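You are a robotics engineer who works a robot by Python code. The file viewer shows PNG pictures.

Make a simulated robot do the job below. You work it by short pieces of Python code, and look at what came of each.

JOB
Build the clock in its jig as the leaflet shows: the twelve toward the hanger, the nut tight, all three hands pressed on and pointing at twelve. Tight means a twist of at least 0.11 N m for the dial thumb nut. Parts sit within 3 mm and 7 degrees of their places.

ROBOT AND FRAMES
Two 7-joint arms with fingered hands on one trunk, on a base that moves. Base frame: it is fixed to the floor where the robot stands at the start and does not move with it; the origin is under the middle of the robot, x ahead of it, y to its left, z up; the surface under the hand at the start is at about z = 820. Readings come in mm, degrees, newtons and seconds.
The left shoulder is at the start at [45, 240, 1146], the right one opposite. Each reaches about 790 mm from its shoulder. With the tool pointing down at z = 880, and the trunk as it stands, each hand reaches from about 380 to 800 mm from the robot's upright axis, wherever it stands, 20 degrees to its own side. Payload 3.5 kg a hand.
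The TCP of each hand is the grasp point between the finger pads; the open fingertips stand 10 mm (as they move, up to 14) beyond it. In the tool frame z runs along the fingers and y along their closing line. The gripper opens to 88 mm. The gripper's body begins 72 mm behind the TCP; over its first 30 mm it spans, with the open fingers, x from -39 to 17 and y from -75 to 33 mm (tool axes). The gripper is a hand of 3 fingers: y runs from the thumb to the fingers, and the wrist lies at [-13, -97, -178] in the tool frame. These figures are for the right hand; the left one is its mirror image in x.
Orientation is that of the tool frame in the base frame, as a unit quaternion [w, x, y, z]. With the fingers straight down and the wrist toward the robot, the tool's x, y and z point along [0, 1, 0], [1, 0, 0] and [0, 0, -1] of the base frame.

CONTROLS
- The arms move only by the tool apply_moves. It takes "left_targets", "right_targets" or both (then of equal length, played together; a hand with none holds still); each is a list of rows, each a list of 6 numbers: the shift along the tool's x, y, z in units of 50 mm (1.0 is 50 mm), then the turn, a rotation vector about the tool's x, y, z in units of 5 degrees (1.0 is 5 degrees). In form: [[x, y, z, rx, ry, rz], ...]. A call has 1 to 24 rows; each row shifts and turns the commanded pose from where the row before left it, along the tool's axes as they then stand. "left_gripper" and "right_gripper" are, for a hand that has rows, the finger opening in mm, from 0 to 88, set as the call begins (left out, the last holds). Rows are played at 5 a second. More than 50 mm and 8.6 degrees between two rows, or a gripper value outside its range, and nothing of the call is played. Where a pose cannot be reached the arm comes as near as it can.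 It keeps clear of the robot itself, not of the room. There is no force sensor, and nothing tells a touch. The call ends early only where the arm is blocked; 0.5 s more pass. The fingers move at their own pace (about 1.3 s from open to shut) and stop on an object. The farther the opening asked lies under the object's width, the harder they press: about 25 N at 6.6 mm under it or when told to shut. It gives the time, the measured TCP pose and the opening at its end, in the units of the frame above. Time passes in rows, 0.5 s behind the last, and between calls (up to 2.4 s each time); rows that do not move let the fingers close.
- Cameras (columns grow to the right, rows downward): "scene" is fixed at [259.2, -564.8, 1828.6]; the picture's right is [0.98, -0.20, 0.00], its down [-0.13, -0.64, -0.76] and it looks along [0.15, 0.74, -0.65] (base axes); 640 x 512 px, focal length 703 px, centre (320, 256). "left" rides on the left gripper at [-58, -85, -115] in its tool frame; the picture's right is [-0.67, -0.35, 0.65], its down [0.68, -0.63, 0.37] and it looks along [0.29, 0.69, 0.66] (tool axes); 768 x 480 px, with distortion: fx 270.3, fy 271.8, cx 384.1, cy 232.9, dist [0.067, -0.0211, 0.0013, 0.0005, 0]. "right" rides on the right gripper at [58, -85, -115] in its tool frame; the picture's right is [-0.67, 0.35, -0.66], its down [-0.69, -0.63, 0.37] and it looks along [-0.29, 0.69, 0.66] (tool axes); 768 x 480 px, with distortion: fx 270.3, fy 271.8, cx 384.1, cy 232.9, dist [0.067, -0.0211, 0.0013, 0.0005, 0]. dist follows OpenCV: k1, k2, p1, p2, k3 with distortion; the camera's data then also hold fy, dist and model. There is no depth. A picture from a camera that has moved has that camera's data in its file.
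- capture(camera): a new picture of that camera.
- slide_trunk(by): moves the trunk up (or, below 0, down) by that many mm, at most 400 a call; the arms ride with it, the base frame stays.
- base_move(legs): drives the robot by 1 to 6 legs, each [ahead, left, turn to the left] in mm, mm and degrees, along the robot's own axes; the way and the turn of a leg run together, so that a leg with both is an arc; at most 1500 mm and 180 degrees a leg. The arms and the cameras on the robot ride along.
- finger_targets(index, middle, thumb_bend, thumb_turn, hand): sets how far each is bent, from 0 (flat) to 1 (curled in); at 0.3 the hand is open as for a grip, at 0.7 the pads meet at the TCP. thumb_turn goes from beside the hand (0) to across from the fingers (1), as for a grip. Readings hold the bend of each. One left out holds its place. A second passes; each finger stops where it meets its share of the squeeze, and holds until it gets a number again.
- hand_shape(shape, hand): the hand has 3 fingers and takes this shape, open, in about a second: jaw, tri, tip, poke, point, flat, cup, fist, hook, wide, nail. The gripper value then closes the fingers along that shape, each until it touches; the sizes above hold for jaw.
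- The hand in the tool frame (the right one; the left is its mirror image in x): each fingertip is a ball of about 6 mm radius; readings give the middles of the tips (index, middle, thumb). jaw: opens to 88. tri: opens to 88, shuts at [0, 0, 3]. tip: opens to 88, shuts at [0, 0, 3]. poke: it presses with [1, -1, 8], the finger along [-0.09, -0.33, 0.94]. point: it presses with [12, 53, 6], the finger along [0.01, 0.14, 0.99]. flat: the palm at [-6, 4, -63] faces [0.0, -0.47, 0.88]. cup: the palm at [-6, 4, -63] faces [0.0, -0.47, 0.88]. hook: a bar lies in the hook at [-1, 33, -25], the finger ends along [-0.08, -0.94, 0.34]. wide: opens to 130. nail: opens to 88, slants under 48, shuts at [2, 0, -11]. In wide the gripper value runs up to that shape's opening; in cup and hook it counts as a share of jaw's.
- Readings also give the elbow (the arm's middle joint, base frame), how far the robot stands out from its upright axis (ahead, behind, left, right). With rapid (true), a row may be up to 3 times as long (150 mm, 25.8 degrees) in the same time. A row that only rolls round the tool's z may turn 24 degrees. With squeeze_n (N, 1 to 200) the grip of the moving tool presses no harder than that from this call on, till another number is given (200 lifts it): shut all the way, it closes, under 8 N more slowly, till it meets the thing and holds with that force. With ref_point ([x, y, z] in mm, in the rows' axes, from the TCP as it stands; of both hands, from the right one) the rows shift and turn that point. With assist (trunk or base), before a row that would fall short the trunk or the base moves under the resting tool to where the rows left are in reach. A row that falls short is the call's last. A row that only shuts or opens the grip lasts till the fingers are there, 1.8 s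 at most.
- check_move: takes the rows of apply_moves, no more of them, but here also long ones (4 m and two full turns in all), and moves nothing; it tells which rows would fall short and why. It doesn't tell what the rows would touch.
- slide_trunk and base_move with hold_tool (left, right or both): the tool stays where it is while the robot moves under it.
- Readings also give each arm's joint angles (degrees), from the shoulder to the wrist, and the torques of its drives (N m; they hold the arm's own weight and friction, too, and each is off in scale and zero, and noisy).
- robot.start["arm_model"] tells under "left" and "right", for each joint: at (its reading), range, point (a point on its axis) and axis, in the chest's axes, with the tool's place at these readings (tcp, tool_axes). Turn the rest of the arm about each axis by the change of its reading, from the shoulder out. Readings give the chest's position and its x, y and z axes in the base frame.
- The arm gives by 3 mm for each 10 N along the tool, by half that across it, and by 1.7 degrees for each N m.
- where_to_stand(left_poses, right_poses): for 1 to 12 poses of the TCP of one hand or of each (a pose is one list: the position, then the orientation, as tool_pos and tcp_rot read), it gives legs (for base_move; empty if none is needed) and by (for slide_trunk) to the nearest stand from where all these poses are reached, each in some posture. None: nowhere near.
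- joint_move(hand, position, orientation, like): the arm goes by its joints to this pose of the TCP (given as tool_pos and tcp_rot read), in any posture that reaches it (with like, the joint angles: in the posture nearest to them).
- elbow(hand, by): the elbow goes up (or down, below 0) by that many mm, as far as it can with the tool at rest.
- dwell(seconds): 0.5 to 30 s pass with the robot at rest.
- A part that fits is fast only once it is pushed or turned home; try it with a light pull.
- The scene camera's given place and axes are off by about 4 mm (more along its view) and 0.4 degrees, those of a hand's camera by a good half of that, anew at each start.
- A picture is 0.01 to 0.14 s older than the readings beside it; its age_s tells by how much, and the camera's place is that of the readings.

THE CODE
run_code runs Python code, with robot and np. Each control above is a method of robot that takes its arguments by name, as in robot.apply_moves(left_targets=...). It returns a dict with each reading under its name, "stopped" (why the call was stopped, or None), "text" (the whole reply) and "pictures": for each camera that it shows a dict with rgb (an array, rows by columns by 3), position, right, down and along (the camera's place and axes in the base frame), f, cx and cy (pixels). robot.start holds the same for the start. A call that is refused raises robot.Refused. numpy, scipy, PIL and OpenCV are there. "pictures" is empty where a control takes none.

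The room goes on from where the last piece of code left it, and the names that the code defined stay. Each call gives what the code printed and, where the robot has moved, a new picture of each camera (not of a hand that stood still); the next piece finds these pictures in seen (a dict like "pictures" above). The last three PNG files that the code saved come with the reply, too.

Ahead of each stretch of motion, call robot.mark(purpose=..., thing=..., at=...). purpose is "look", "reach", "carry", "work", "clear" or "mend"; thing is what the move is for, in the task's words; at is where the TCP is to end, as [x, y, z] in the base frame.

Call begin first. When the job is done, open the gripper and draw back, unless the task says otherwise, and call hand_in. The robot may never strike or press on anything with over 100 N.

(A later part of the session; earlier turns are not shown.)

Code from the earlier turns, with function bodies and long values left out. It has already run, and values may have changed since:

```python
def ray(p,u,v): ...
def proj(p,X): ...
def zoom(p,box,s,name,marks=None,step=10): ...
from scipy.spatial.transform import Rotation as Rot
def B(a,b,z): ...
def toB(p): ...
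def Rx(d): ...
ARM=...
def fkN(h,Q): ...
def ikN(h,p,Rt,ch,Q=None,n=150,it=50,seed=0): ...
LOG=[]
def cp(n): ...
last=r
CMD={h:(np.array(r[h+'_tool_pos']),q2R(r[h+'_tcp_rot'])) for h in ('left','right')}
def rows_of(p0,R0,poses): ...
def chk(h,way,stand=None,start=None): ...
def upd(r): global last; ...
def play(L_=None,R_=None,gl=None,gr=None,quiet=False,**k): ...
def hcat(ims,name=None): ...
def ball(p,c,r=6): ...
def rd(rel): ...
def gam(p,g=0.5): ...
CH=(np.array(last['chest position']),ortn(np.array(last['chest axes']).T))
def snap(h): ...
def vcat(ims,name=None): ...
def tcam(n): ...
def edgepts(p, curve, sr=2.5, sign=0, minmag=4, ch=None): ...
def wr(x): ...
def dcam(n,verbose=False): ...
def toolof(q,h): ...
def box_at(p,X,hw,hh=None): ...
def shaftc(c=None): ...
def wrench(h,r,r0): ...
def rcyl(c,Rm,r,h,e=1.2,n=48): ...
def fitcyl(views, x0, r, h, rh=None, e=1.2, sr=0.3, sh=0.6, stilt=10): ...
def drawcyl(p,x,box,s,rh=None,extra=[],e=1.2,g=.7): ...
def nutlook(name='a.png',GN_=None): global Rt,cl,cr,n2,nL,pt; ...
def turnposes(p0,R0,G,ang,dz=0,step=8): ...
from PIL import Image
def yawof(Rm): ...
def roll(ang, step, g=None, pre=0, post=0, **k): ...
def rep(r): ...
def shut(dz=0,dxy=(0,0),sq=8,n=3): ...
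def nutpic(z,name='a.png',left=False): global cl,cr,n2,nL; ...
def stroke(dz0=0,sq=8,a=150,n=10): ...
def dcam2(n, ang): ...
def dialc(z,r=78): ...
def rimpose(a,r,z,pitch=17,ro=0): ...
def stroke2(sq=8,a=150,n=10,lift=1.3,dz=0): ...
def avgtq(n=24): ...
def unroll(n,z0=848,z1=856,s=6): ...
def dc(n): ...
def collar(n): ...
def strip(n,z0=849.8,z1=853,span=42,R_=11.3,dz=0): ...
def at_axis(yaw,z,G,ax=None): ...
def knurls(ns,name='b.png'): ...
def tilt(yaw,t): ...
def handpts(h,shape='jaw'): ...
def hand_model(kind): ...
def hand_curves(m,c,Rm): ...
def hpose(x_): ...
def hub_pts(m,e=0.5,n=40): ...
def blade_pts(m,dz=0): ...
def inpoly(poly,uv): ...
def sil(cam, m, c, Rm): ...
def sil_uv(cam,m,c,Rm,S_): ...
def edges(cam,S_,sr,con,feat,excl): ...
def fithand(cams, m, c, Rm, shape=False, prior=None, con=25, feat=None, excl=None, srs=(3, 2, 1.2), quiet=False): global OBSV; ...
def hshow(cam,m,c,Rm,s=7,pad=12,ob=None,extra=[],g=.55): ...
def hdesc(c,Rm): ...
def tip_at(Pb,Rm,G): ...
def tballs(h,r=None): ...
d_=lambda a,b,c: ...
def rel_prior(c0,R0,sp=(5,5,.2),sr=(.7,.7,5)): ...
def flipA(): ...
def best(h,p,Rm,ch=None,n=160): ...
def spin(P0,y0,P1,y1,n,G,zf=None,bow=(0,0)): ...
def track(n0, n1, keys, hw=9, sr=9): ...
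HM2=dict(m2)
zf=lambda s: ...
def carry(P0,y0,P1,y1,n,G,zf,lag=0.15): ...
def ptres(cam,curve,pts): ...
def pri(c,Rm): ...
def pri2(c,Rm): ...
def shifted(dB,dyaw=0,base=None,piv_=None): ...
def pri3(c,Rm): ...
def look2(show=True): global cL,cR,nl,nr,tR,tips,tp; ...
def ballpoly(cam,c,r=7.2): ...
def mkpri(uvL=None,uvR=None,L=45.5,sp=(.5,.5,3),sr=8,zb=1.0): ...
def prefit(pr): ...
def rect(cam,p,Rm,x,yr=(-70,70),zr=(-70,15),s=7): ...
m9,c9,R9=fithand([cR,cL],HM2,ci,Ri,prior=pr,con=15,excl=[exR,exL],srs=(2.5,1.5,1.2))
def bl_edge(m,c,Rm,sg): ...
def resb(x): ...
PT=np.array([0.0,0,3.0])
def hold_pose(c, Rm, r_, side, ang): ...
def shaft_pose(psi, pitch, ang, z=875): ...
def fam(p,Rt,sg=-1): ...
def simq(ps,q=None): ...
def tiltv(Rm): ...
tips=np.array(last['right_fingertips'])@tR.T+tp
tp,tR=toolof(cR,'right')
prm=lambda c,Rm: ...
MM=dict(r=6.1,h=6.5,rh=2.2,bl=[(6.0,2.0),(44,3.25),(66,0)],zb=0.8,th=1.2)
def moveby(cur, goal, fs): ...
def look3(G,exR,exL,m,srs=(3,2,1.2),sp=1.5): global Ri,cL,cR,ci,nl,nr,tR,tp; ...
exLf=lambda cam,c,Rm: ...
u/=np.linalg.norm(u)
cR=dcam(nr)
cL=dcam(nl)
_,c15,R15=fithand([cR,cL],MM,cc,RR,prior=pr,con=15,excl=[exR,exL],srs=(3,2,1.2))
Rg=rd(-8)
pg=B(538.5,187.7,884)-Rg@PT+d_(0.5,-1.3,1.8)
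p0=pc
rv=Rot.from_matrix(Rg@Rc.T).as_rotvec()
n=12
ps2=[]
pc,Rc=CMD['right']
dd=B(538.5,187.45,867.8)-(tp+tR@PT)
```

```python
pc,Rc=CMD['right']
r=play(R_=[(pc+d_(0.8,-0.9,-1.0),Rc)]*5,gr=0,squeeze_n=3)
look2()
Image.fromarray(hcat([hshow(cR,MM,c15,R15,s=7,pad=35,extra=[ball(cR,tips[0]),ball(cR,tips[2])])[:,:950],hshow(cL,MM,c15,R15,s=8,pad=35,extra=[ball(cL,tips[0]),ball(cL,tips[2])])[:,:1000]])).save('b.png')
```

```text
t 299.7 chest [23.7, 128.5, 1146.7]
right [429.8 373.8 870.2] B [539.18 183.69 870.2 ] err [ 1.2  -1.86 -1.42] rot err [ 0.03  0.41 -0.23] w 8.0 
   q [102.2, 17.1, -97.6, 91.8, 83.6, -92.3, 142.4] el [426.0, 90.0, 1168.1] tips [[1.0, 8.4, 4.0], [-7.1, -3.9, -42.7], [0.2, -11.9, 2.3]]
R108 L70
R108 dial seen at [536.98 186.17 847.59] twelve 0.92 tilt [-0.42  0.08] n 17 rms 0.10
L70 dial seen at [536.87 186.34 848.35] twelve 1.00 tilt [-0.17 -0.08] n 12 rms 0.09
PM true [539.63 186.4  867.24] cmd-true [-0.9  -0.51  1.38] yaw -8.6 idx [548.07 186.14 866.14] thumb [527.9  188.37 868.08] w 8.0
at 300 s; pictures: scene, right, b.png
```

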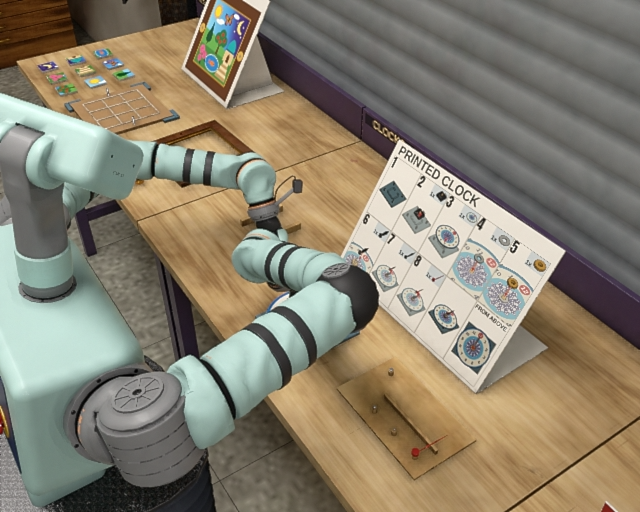

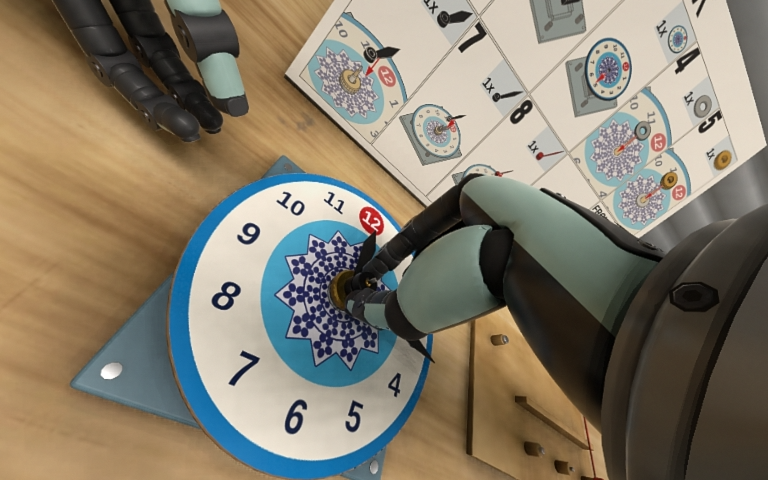

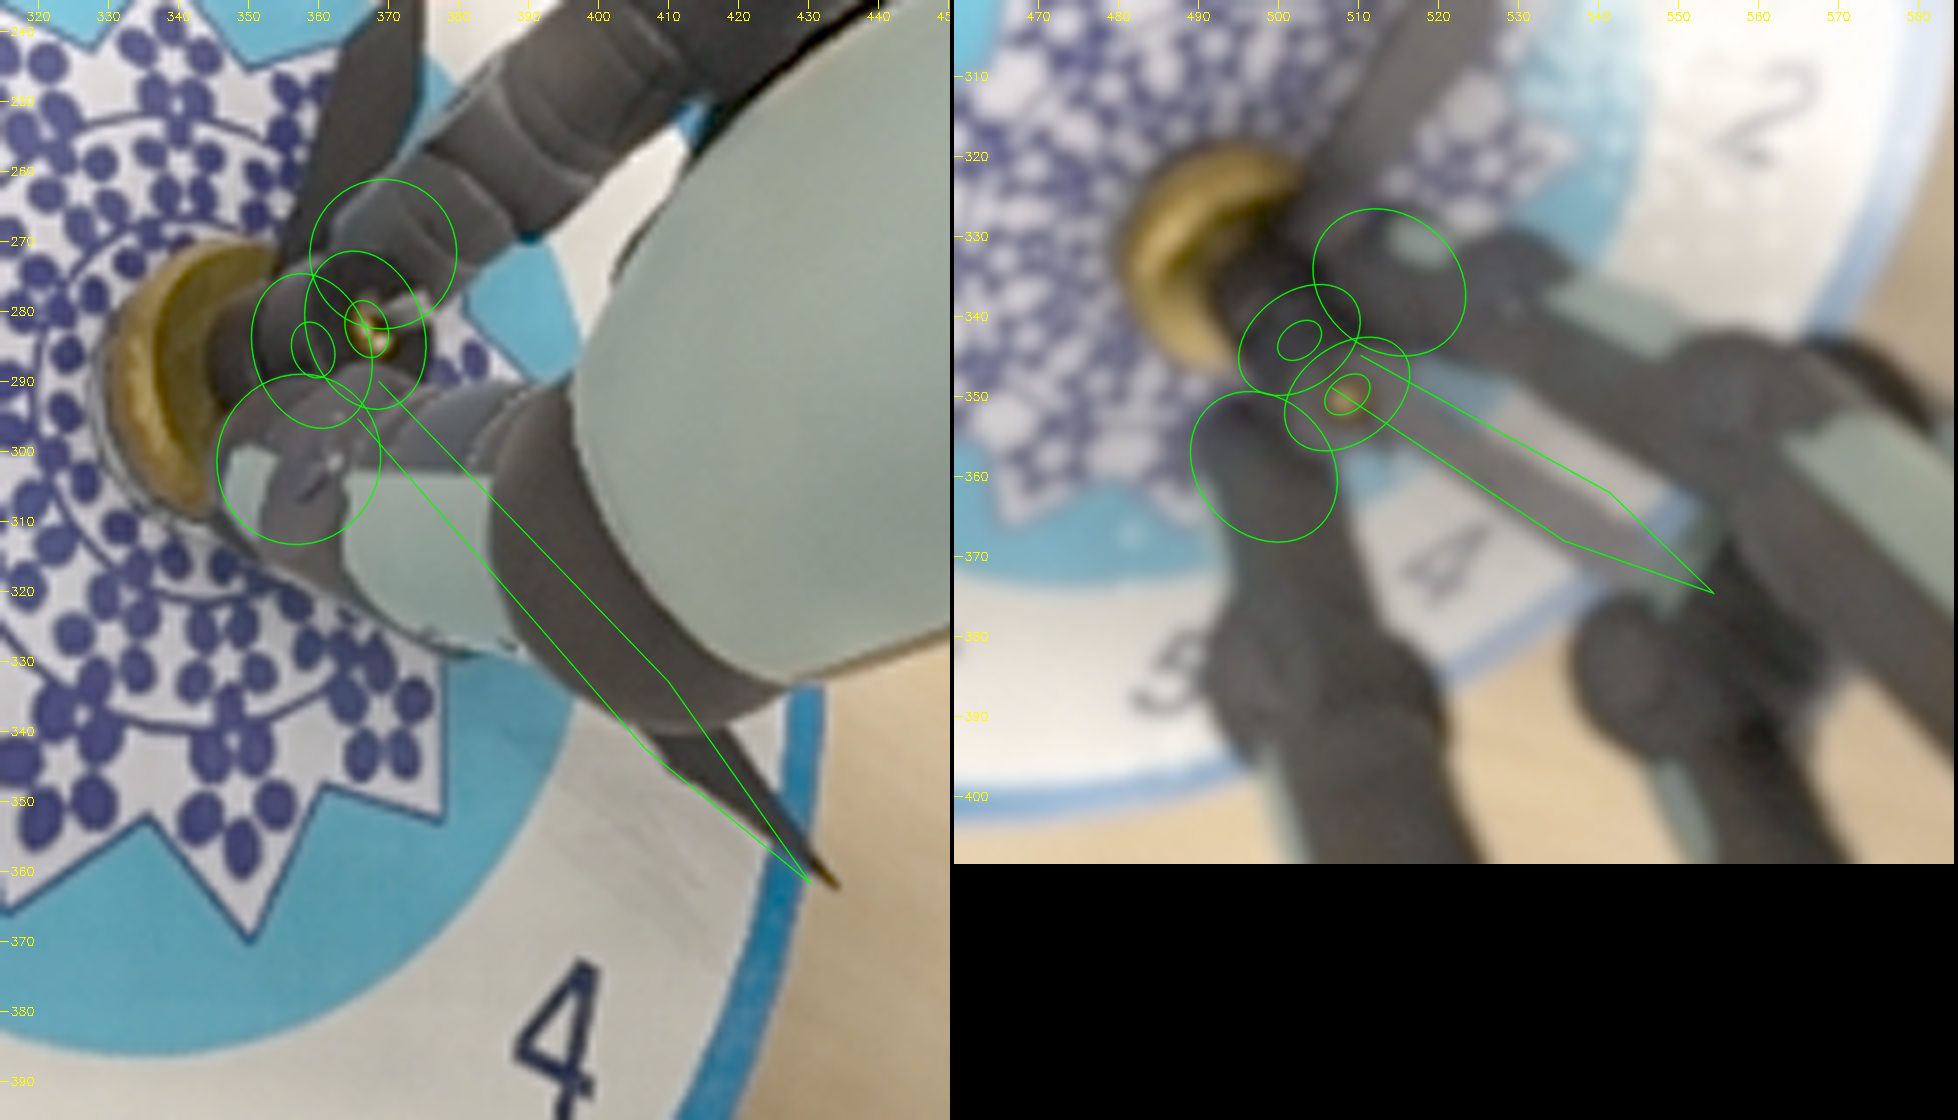

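```python
robot.mark(purpose='work',thing='minute hand (turn to twelve)',at=(B(538.4,187.3,870)-rd(95)@PT).tolist())
pc,Rc=CMD['right'];GS=tR.T@(B(538.45,187.35,867.2)-tp);print(GS)
P0=toB(pc+Rc@GS);P1=P0+[0.3,0.2,2.6]
ps=[tip_at(P1,Rc,GS)]+spin(P1,-8,P1,4,2,GS)
r=play(R_=ps)
look2()
ci,Ri=hpose([538.45,187.5,866.2,-91,1,0])
Image.fromarray(hcat([hshow(cR,MM,ci,Ri,s=7,pad=45,extra=hand_curves(HM2,c9,R9)[:1])[:,:950],hshow(cL,MM,ci,Ri,s=7,pad=55,extra=hand_curves(HM2,c9,R9)[:1])[:,:1000]])).save('b.png')
```

```text
[ 0.76 -1.31  3.06]
t 300.8 chest [23.9, 128.2, 1146.7]
right [430.5 373.9 873.1] B [539.86 183.52 873.1 ] err [ 1.64 -2.37 -1.12] rot err [ 0.38  0.17 -0.21] w 8.0 
   q [100.2, 21.1, -96.3, 95.7, 75.8, -85.1, 129.9] el [436.7, 70.7, 1167.4] tips [[1.0, 8.4, 4.0], [-7.1, -3.0, -43.7], [1.2, -12.4, 3.2]]
R109 L71
R109 dial seen at [537.08 185.41 849.09] twelve 1.83 tilt [-0.68 -0.27] n 17 rms 0.12
L71 dial seen at [537.3  186.87 849.31] twelve 1.90 tilt [-0.79  0.25] n 13 rms 0.14
PM true [539.88 186.44 868.18] cmd-true [-0.68 -0.1   3.04] yaw 2.5 idx [548.22 187.81 867.08] thumb [527.44 187.09 868.14] w 8.0
at 301 s; pictures: scene, right, b.png
```

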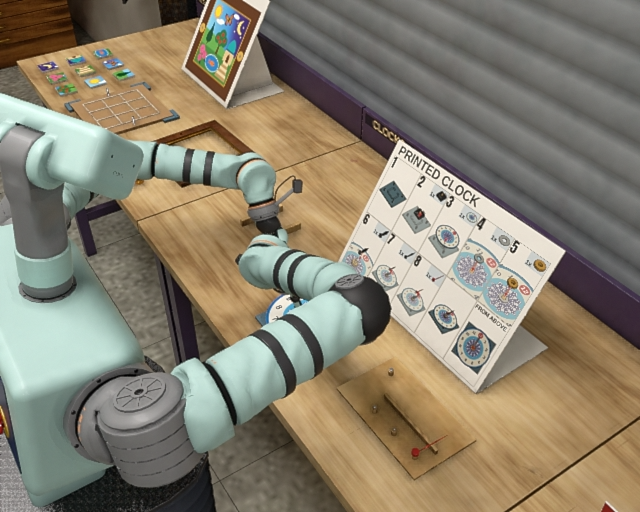

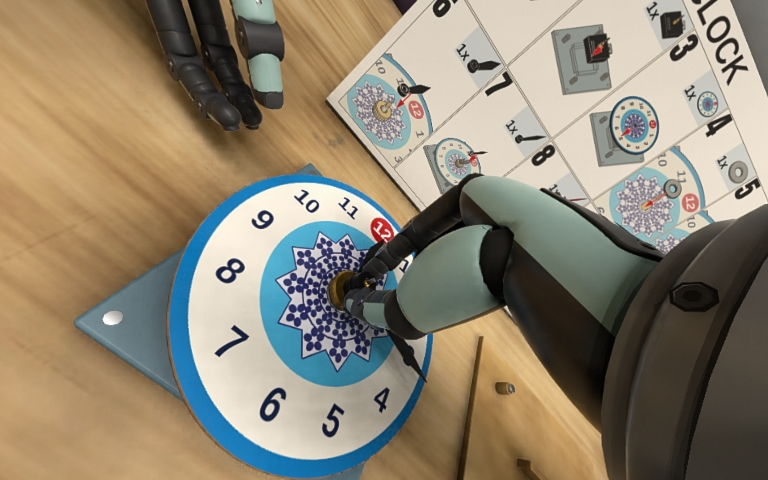

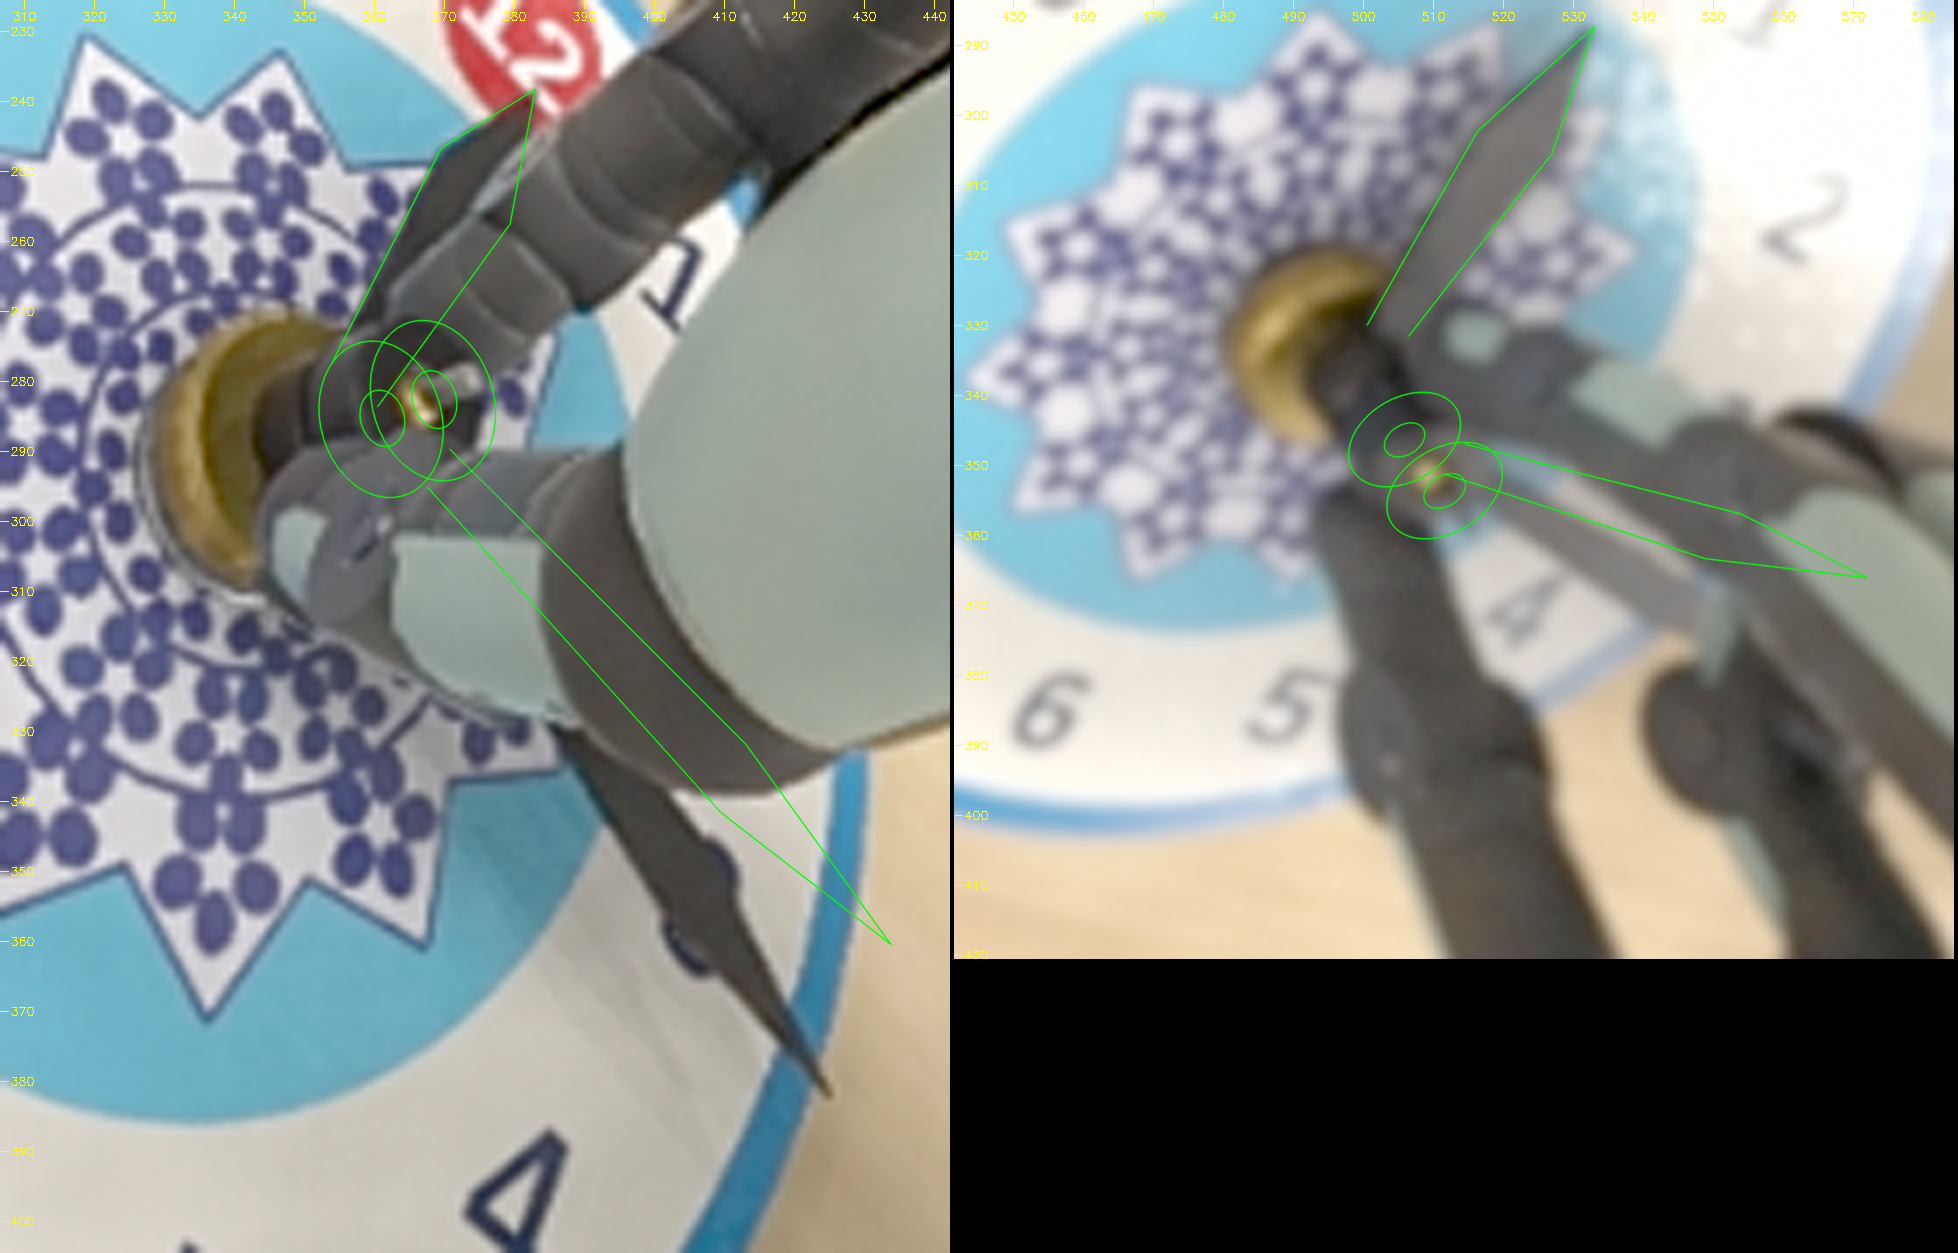

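```python
ims=[];imsL=[]
for a,b in(('R105','L67'),('R106','L68'),('R107','L69'),('R108','L70'),('R109','L71')):
    c1,c2_=dcam(a),dcam(b)
    uv=proj(c1,B(538.45,187.5,866))[0].astype(int);ims.append(zoom(gam(c1,.42),(uv[0]-20,uv[1]-18,uv[0]+20,uv[1]+18),9,None))
    uv=proj(c2_,B(538.45,187.5,866))[0].astype(int);imsL.append(zoom(gam(c2_,.5),(uv[0]-20,uv[1]-18,uv[0]+20,uv[1]+18),9,None))
Image.fromarray(vcat([hcat(ims),hcat(imsL)])).save('a.png')
print(wrench('right',LOG[-1],LOG[-2]),LOG[-1]['right_joint torques'],LOG[-2]['right_joint torques'],LOG[-3]['right_joint torques'])
for n_,uv in(('R106',None),('R107',(435,360.5)),('R108',(434.3,362.7)),('R109',(425.3,382.7))):
    if uv:
        c1=dcam(n_);o,d=ray(c1,*uv);ts=np.linspace(50,250,4001);P_=o+ts[:,None]*d;rr=np.linalg.norm((P_-B(538.45,187.5,864.7)),axis=1);i=np.where(np.diff(np.sign(rr-66.5)))[0]
        print(n_,[ (toB(P_[k]).round(1),round(float(np.degrees(np.arctan2(*(toB(P_[k])[[1,0]]-[187.5,538.45])))),1)) for k in i])
```

```text
R105 dial seen at [538.89 185.35 847.39] twelve 0.77 tilt [-0.    0.14] n 14 rms 0.09
L67 dial seen at [537.59 186.09 848.63] twelve 0.82 tilt [0.04 0.06] n 18 rms 0.15
R106 dial seen at [538.35 185.29 848.16] twelve 0.98 tilt [-0.32  0.18] n 18 rms 0.13
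L68 dial seen at [537.53 185.89 848.39] twelve 0.85 tilt [-0.01 -0.02] n 14 rms 0.16
R107 dial seen at [538.59 184.83 848.49] twelve 1.04 tilt [-0.35  0.06] n 16 rms 0.13
L69 dial seen at [537.49 185.84 848.3 ] twelve 1.00 tilt [-0.15 -0.14] n 12 rms 0.10
R108 dial seen at [536.98 186.17 847.59] twelve 0.92 tilt [-0.42  0.08] n 17 rms 0.10
L70 dial seen at [536.87 186.34 848.35] twelve 1.00 tilt [-0.17 -0.08] n 12 rms 0.09
R109 dial seen at [537.08 185.41 849.09] twelve 1.83 tilt [-0.68 -0.27] n 17 rms 0.12
L71 dial seen at [537.3  186.87 849.31] twelve 1.90 tilt [-0.79  0.25] n 13 rms 0.14
[-0.39 -0.1  -0.08] [13.37, 2.92, 7.72, -1.36, -0.26, -0.4, 0.12] [13.41, 3.73, 7.36, -1.05, -0.2, -0.31, 0.1] [13.15, 3.96, 7.34, -1.2, -0.21, -0.36, 0.04]
R107 dial seen at [538.59 184.83 848.49] twelve 1.04 tilt [-0.35  0.06] n 16 rms 0.13
R107 [(array([498.3, 180.6, 917.3]), -170.3), (array([523.5, 122.7, 864.8]), -103.0)]
R108 dial seen at [536.98 186.17 847.59] twelve 0.92 tilt [-0.42  0.08] n 17 rms 0.10
R108 [(array([498.8, 180.6, 917.7]), -170.2), (array([523.4, 122.7, 864.9]), -103.0)]
R109 dial seen at [537.08 185.41 849.09] twelve 1.83 tilt [-0.68 -0.27] n 17 rms 0.12
R109 [(array([496.6, 169.2, 913.1]), -156.4), (array([523.3, 122.8, 865.1]), -103.1)]
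at 301 s; pictures: a.png
```

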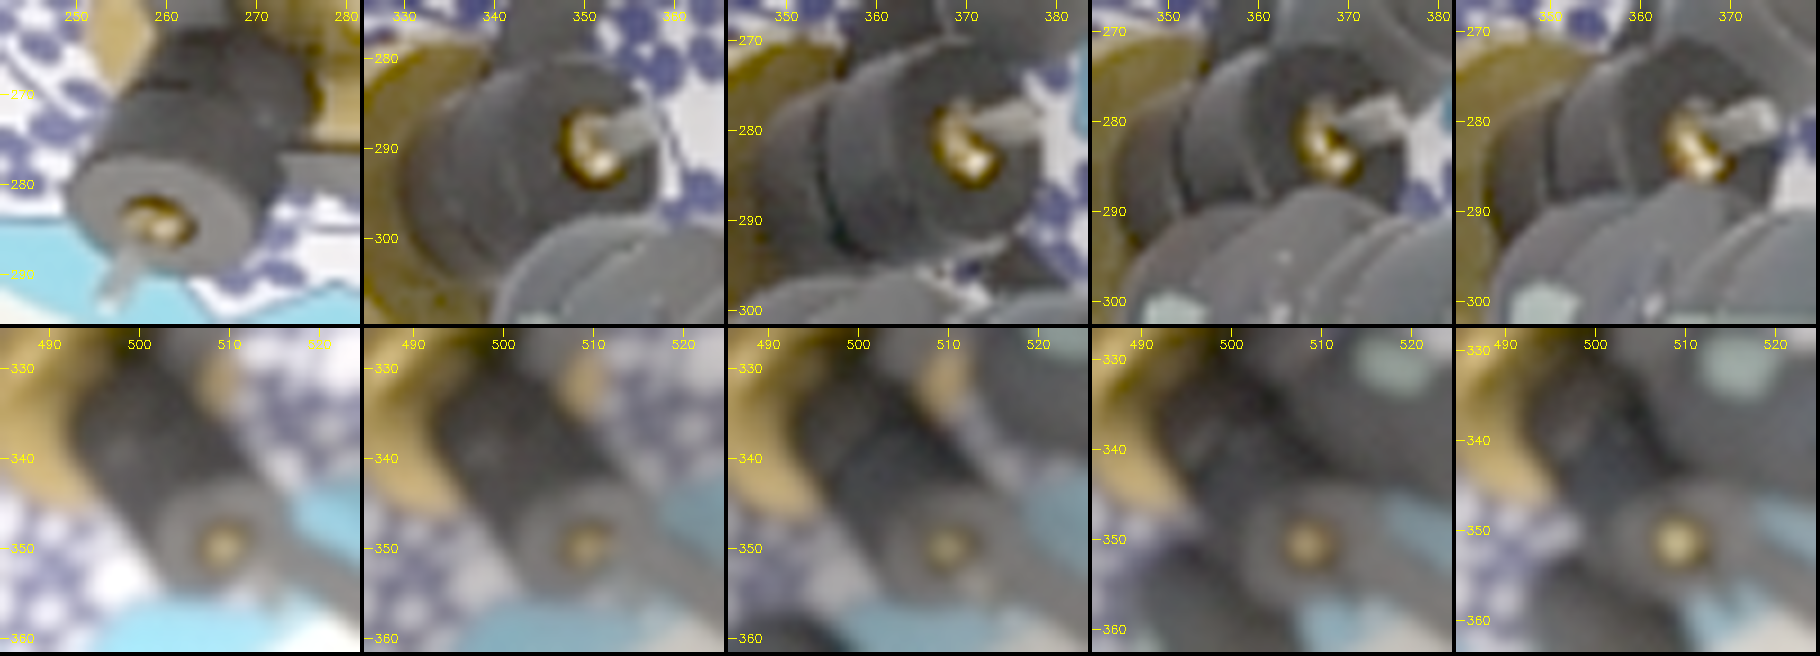

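```python
robot.mark(purpose='mend',thing='minute hand (turn to twelve)',at=(B(538.4,187.3,868)-rd(95)@PT).tolist())
P1=toB(CMD['right'][0]+CMD['right'][1]@GS);P2=P1+[-0.3,0.3,-1.9]
ps=[tip_at(P2,rd(4),GS)]*2+spin(P2,4,P2,24,4,GS)
r=play(R_=ps,squeeze_n=10)
look2()
def headings():
    out=[]
    return out
ci,Ri=hpose([538.45,187.5,864,-103,0,0])
Image.fromarray(hcat([hshow(cR,MM,ci,Ri,s=7,pad=45,extra=hand_curves(HM2,c9,R9)[:1])[:,:950],hshow(cL,MM,ci,Ri,s=7,pad=55,extra=hand_curves(HM2,c9,R9)[:1])[:,:1000]])).save('b.png')
print(r['right_joint torques'])
```

```text
t 302.4 chest [24.1, 127.9, 1146.7]
right [428.8 375.2 871.7] B [538.78 185.37 871.7 ] err [ 0.39 -1.76 -0.62] rot err [ 0.15  0.06 -0.51] w 8.7 
   q [97.1, 26.3, -94.7, 98.5, 66.9, -70.5, 106.5] el [450.0, 45.0, 1158.4] tips [[0.1, 10.2, 3.6], [-6.6, -3.0, -46.6], [1.3, -11.2, 1.8]]
R110 L72
R110 dial seen at [537.7  186.47 849.04] twelve 1.90 tilt [-0.2   0.51] n 15 rms 0.10
L72 dial seen at [537.38 186.46 848.73] twelve 1.89 tilt [-0.03  0.48] n 14 rms 0.09
PM true [539.02 187.47 867.39] cmd-true [ 0.06 -0.28  1.93] yaw 22.3 idx [548.42 191.44 866.82] thumb [528.17 184.41 868.57] w 8.7
[12.91, 3.11, 8.06, -0.22, -0.19, 0.07, 0.06]
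at 302 s; pictures: scene, right, b.png
```

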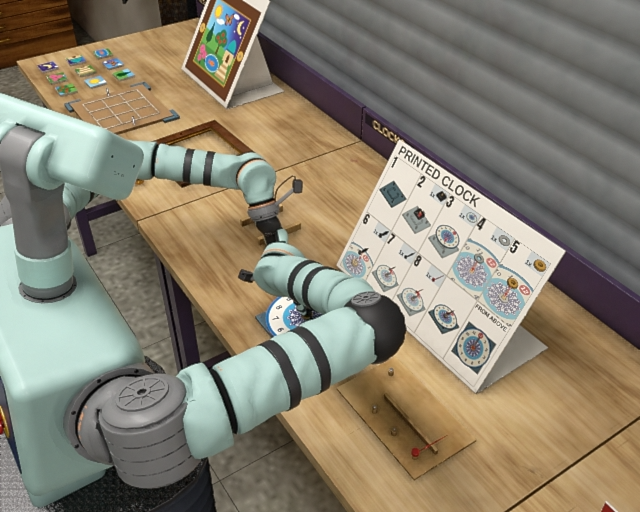

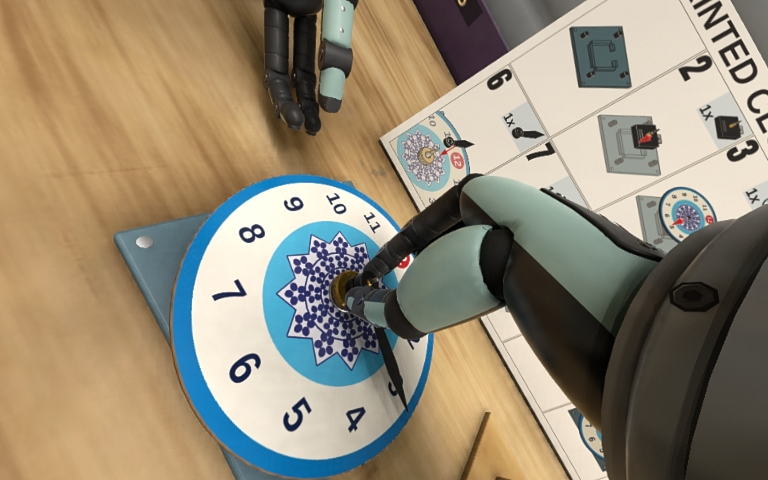

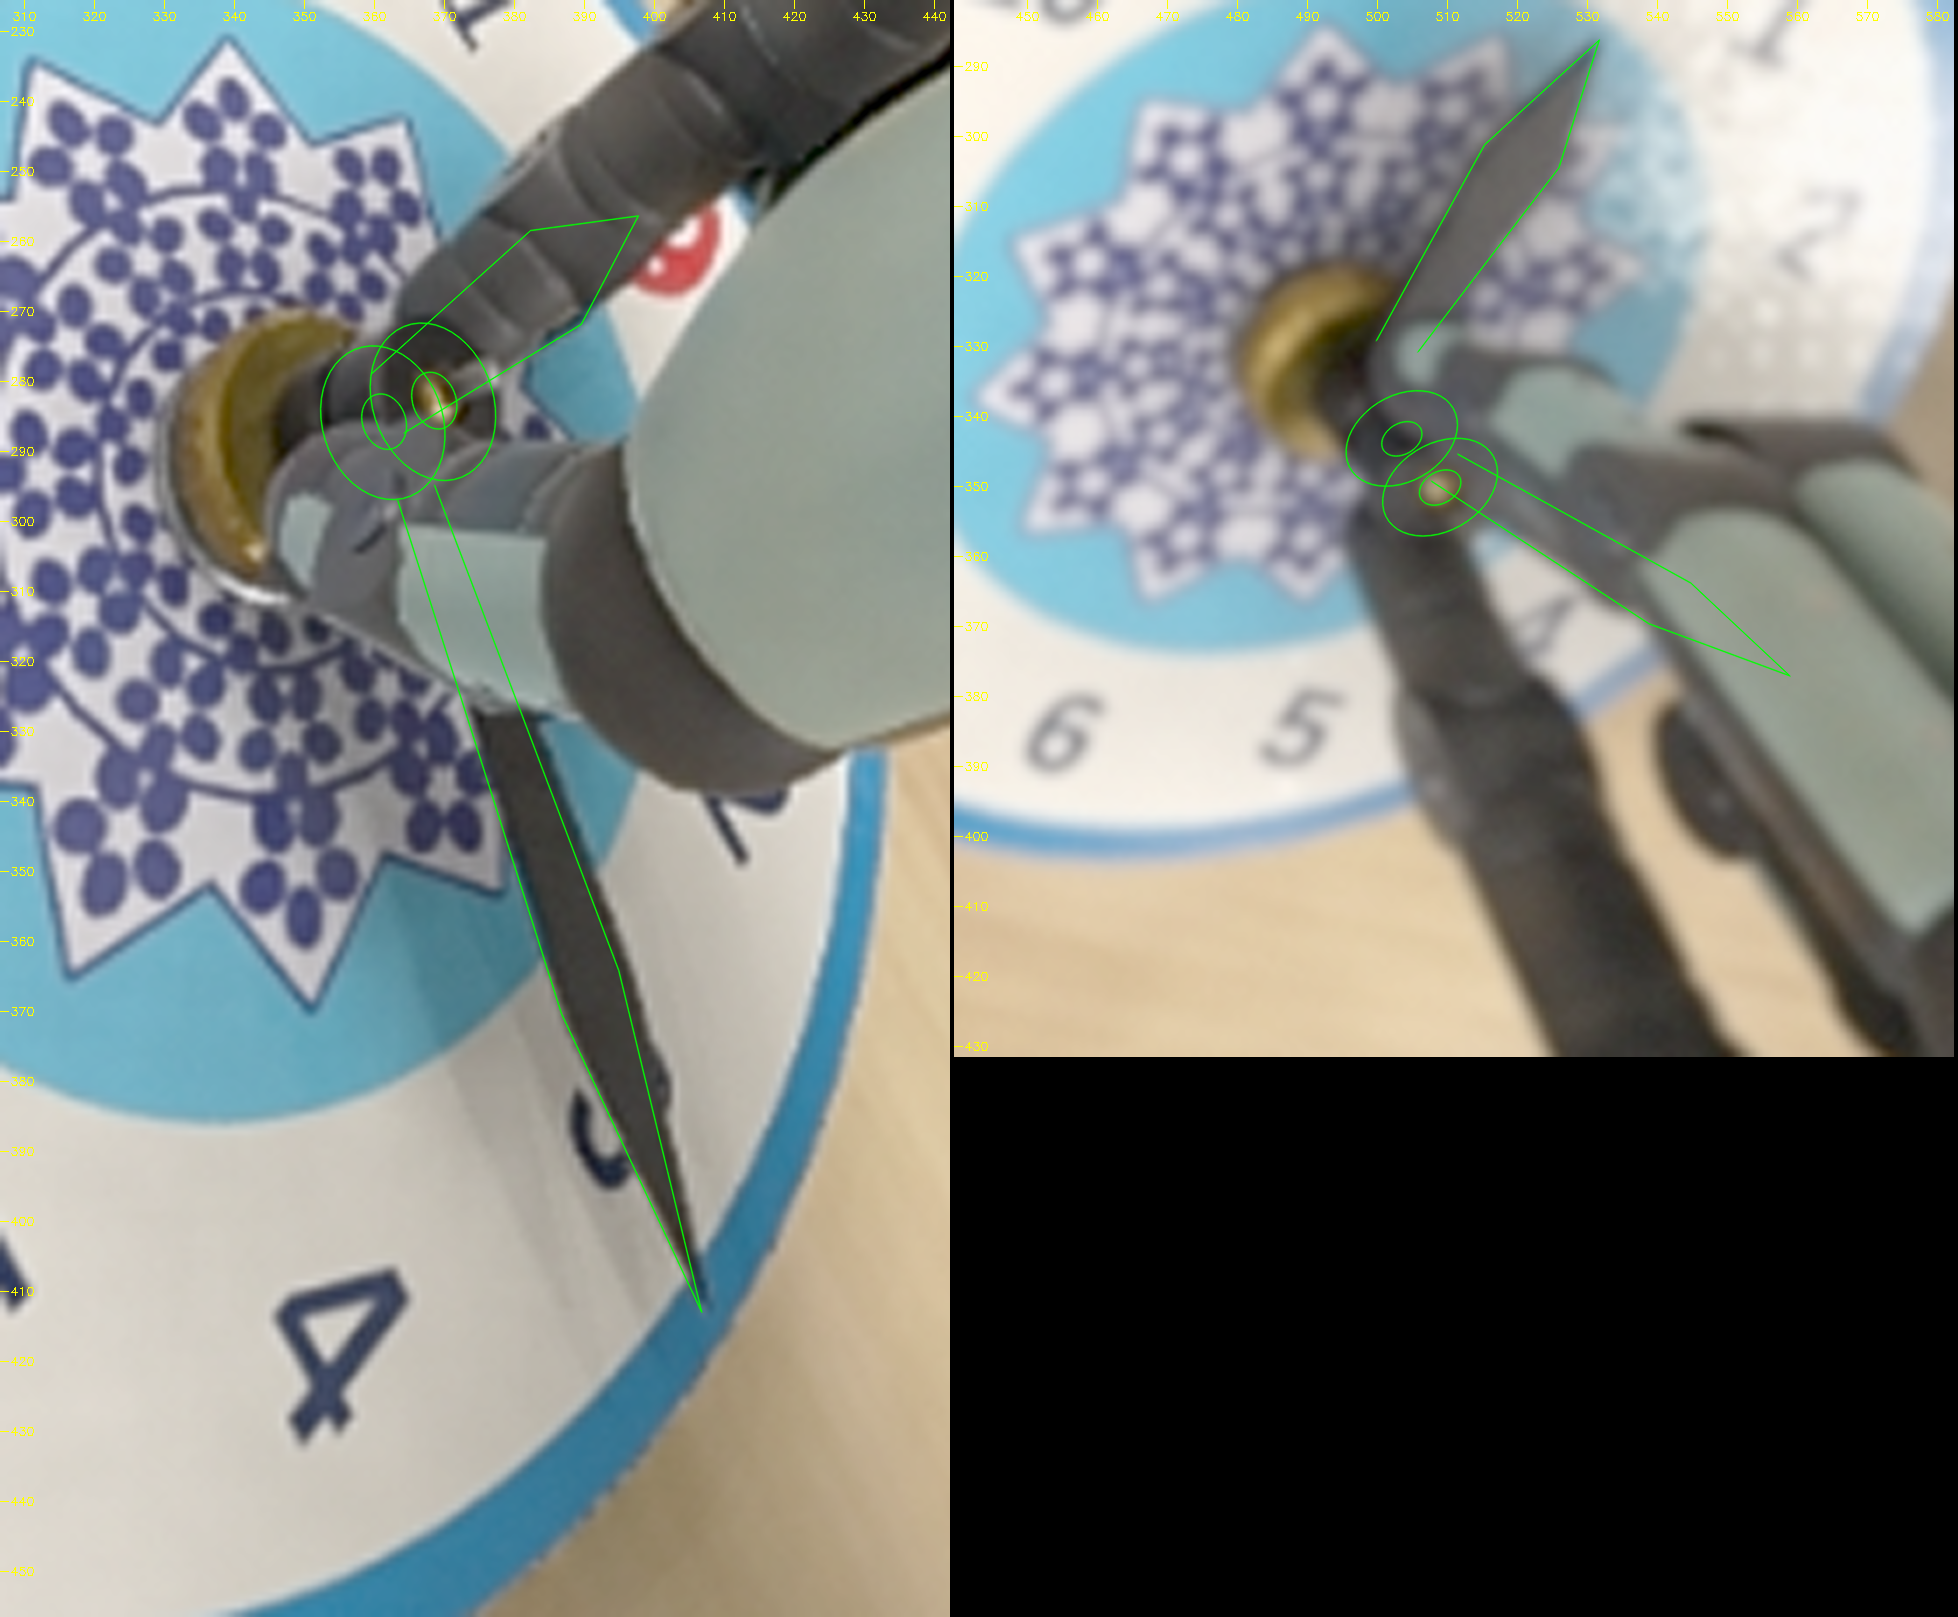

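```python
PP=np.array([-12.,53,6])
def press_pose(hd,d,z,yaw,t): 
    return tip_at([538.4+d*np.cos(np.radians(hd)),187.3+d*np.sin(np.radians(hd)),z],rd(yaw)@Rx(-t),PP)
print(last['left_joint angles'],ARM['left']['rng'].T)
for yaw in(-50,-70,-90,-110,-130):
    p,Rm=press_pose(102,22,847.5,yaw,14)
    print(yaw,best('left',p,Rm),'cam',toB(p+Rm@[-58,-85,-115]).round(0),'wrist',toB(p+Rm@[13,-97,-178]).round(0),'turn %.0f'%np.degrees(np.linalg.norm(Rot.from_matrix(Rm@CMD['left'][1].T).as_rotvec())))
p,Rm=CMD['right'];print('right cam',toB(p+Rm@[58,-85,-115]).round(0),'wrist',toB(p+Rm@[-13,-97,-178]).round(0))
```

```text
[59.2, 62.9, -57.7, 88.3, -94.2, 77.8, -102.9] [[ -66.  -23. -147.    2. -164. -164. -172.]
 [ 170.  147.  147.  144.  164.  164.  172.]]
-50 26 [16, 23, -5, 118, 76, -88, 1] ez867              | 19 [99, 67, -128, 120, 141, 22, -60] ez1207 cam [394. 304. 932.] wrist [431. 370. 990.] turn 134
-70 40 [25, 20, 1, 104, 97, -105, -15] ez875            | 40 [28, 41, -17, 104, -123, 78, 117] ez930 cam [435. 346. 932.] wrist [492. 396. 990.] turn 148
-90 42 [40, 41, -24, 87, 122, -90, -37] ez958           | 57 [41, 45, -29, 87, -106, 85, 91] ez972 cam [488. 372. 932.] wrist [559. 399. 990.] turn 163
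-110 29 [48, 22, -6, 67, 128, -135, -35] ez946           | 66 [71, 50, -75, 68, -66, 82, 60] ez1080 cam [546. 378. 932.] wrist [622. 379. 990.] turn 178
-130 21 [64, 23, -24, 42, 143, -142, -51] ez1010         | 41 [83, 35, -94, 43, -63, 107, 27] ez1096 cam [603. 363. 932.] wrist [675. 338. 990.] turn 167
right cam [438. 206. 987.] wrist [ 456.  136. 1050.]
at 302 s; pictures: none, as the robot has not moved
```

```python
pP,RP=press_pose(102,22,847.5,-105,14)
pPre=pP+d_(-3,22,52)
q0=np.array(last['left_joint angles'],float)
Q,err,pts=ikN('left',pPre,RP,CH,Q=[[66,50,-70,72,-75,82,65]],it=60);q1=Q[0];print(q1.round(0),err)
n=12;psL=[];pl,Rl=CMD['left']
def fkw(h,q):
    pp,RR,_,_=fkN(h,np.array([q],float));return CH[0]+CH[1]@pp[0],CH[1]@RR[0]
a0,A0=fkw('left',q0);e0=Rot.from_matrix(Rl@A0.T).as_rotvec()
for i in range(1,n+1):
    s=i/n;e=.55*s+.45*s*s*(3-2*s);a,A=fkw('left',q0+(q1-q0)*e)
    A=Rot.from_rotvec(e0*(1-e)).as_matrix()@A
    P_=pl+(pPre-pl)*e+d_(0,22,20)*np.sin(np.pi*s)
    psL.append((P_,A))
psL[-1]=(pPre,RP)
for p,Rm in psL: print(toB(p).round(0),{k:toB(p+Rm@np.array(g)).round(0).tolist() for k,g in(('idx',[-5,21,3]),('PIP',[0,40,-30]),('thk',[0,-35,-15]),('cam',[-58,-85,-115]),('wr',[13,-97,-178]))})
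print(np.linalg.norm(np.array(rows_of(pl,Rl,psL))[:,3:],axis=1).max()*5)
chk('left',psL+[(pP,RP)])
```

```text
[ 68.  59. -64.  79. -70.  83.  70.] [0.]
[562. 296. 885.] {'idx': [568.0, 299.0, 864.0], 'PIP': [568.0, 337.0, 857.0], 'thk': [561.0, 298.0, 923.0], 'cam': [627.0, 368.0, 1005.0], 'wr': [563.0, 432.0, 1036.0]}
[562. 300. 891.] {'idx': [564.0, 304.0, 870.0], 'PIP': [556.0, 341.0, 863.0], 'thk': [566.0, 303.0, 929.0], 'cam': [628.0, 385.0, 1001.0], 'wr': [558.0, 437.0, 1041.0]}
[561. 304. 896.] {'idx': [559.0, 308.0, 875.0], 'PIP': [543.0, 342.0, 870.0], 'thk': [571.0, 308.0, 933.0], 'cam': [626.0, 403.0, 995.0], 'wr': [554.0, 440.0, 1046.0]}
[561. 306. 901.] {'idx': [554.0, 309.0, 880.0], 'PIP': [529.0, 339.0, 879.0], 'thk': [576.0, 314.0, 935.0], 'cam': [619.0, 420.0, 987.0], 'wr': [551.0, 441.0, 1052.0]}
[560. 307. 904.] {'idx': [548.0, 308.0, 885.0], 'PIP': [518.0, 331.0, 890.0], 'thk': [580.0, 319.0, 934.0], 'cam': [606.0, 433.0, 980.0], 'wr': [551.0, 439.0, 1058.0]}
[559. 307. 906.] {'idx': [544.0, 304.0, 890.0], 'PIP': [511.0, 320.0, 903.0], 'thk': [582.0, 323.0, 932.0], 'cam': [590.0, 441.0, 975.0], 'wr': [554.0, 435.0, 1063.0]}
[559. 305. 907.] {'idx': [541.0, 299.0, 895.0], 'PIP': [509.0, 306.0, 915.0], 'thk': [582.0, 326.0, 927.0], 'cam': [573.0, 444.0, 972.0], 'wr': [560.0, 430.0, 1066.0]}
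[558. 301. 906.] {'idx': [540.0, 292.0, 898.0], 'PIP': [513.0, 292.0, 925.0], 'thk': [580.0, 328.0, 922.0], 'cam': [557.0, 440.0, 973.0], 'wr': [569.0, 425.0, 1066.0]}
[557. 297. 904.] {'idx': [540.0, 284.0, 900.0], 'PIP': [520.0, 279.0, 932.0], 'thk': [577.0, 327.0, 916.0], 'cam': [544.0, 433.0, 975.0], 'wr': [579.0, 421.0, 1063.0]}
[557. 291. 901.] {'idx': [542.0, 275.0, 900.0], 'PIP': [530.0, 267.0, 935.0], 'thk': [573.0, 325.0, 910.0], 'cam': [535.0, 422.0, 979.0], 'wr': [589.0, 416.0, 1058.0]}
[556. 285. 897.] {'idx': [544.0, 267.0, 898.0], 'PIP': [540.0, 257.0, 935.0], 'thk': [569.0, 320.0, 904.0], 'cam': [530.0, 411.0, 982.0], 'wr': [598.0, 412.0, 1050.0]}
[556. 279. 892.] {'idx': [546.0, 260.0, 895.0], 'PIP': [548.0, 248.0, 931.0], 'thk': [566.0, 315.0, 899.0], 'cam': [529.0, 400.0, 984.0], 'wr': [604.0, 408.0, 1042.0]}
18.96379341586615
every row is in reach
left fingertips at the last pose, as now bent (base frame): [[418.0, 426.0, 842.0], [432.0, 432.0, 841.0], [420.0, 461.0, 834.0]]
at 302 s; pictures: scene
```

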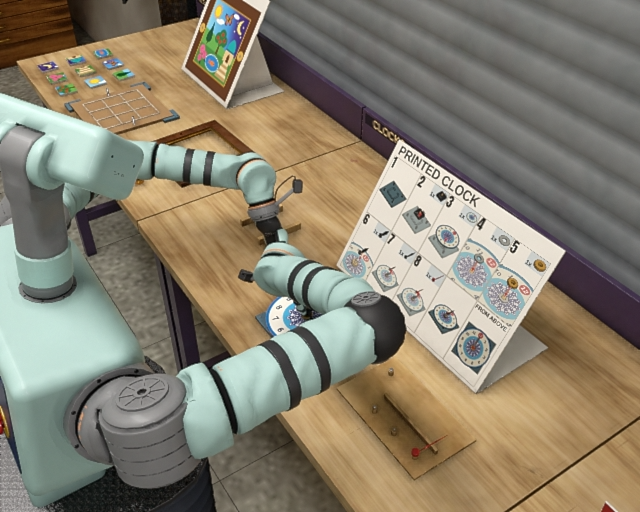

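```python
robot.mark(purpose='mend',thing='dial (hold the clock down while the minute hand is pulled off)',at=pP.tolist())
P2=toB(CMD['right'][0]+CMD['right'][1]@GS)
def rt(yaw): return rd(yaw)@Rx(-3)
psR=[CMD['right']]*3+[tip_at(P2+[0,0,-0.1],rd(22)@Rx(-1.5),GS),tip_at(P2+[0,0,-0.2],rt(20),GS)]
r=play(L_=psL,R_=psR,gr=17,rapid=True)
r=robot.hand_shape(shape='point',hand='left');upd(r);print(r['left_fingertips'],r['left_bend'])
nr=snap('right');nl=snap('left');print(nr,nl)
Image.fromarray(gam(cp(nr),.6)['rgb']).resize((1536,960),Image.BICUBIC).save('a.png')
Image.fromarray(gam(cp(nl),.6)['rgb']).resize((1536,960),Image.BICUBIC).save('b.png')
```

```text
t 305.4 chest [23.8, 128.2, 1146.7]
left [410.3 468.4 891.5] B [556.87 278.65 891.5 ] err [ 0.76  0.16 -1.  ] rot err [-0.04  0.05 -0.16] w 22.4 
   q [64.2, 56.2, -57.7, 78.2, -76.9, 86.2, 71.5] el [118.9, 630.2, 1077.2] tips [[-5.2, 21.2, 3.0], [8.9, 15.8, 2.4], [1.5, -15.3, 2.5]]
right [429.  374.2 871.9] B [538.59 184.37 871.9 ] err [ 0.68 -2.55 -0.29] rot err [ 0.05 -0.19 -0.15] w 16.1 
   q [96.6, 25.5, -95.0, 100.1, 63.7, -75.4, 114.7] el [444.0, 47.3, 1154.1] tips [[1.1, 15.5, 4.0], [-6.6, -3.4, -39.6], [0.2, -15.9, 1.7]]
[[-12.4, 55.6, -1.6], [8.3, -6.9, -44.2], [-15.6, 28.1, -23.2]] [0.26, 0.96, 0.96, 0.57]
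R111 L73
at 307 s; pictures: scene, right, left, a.png, b.png
```

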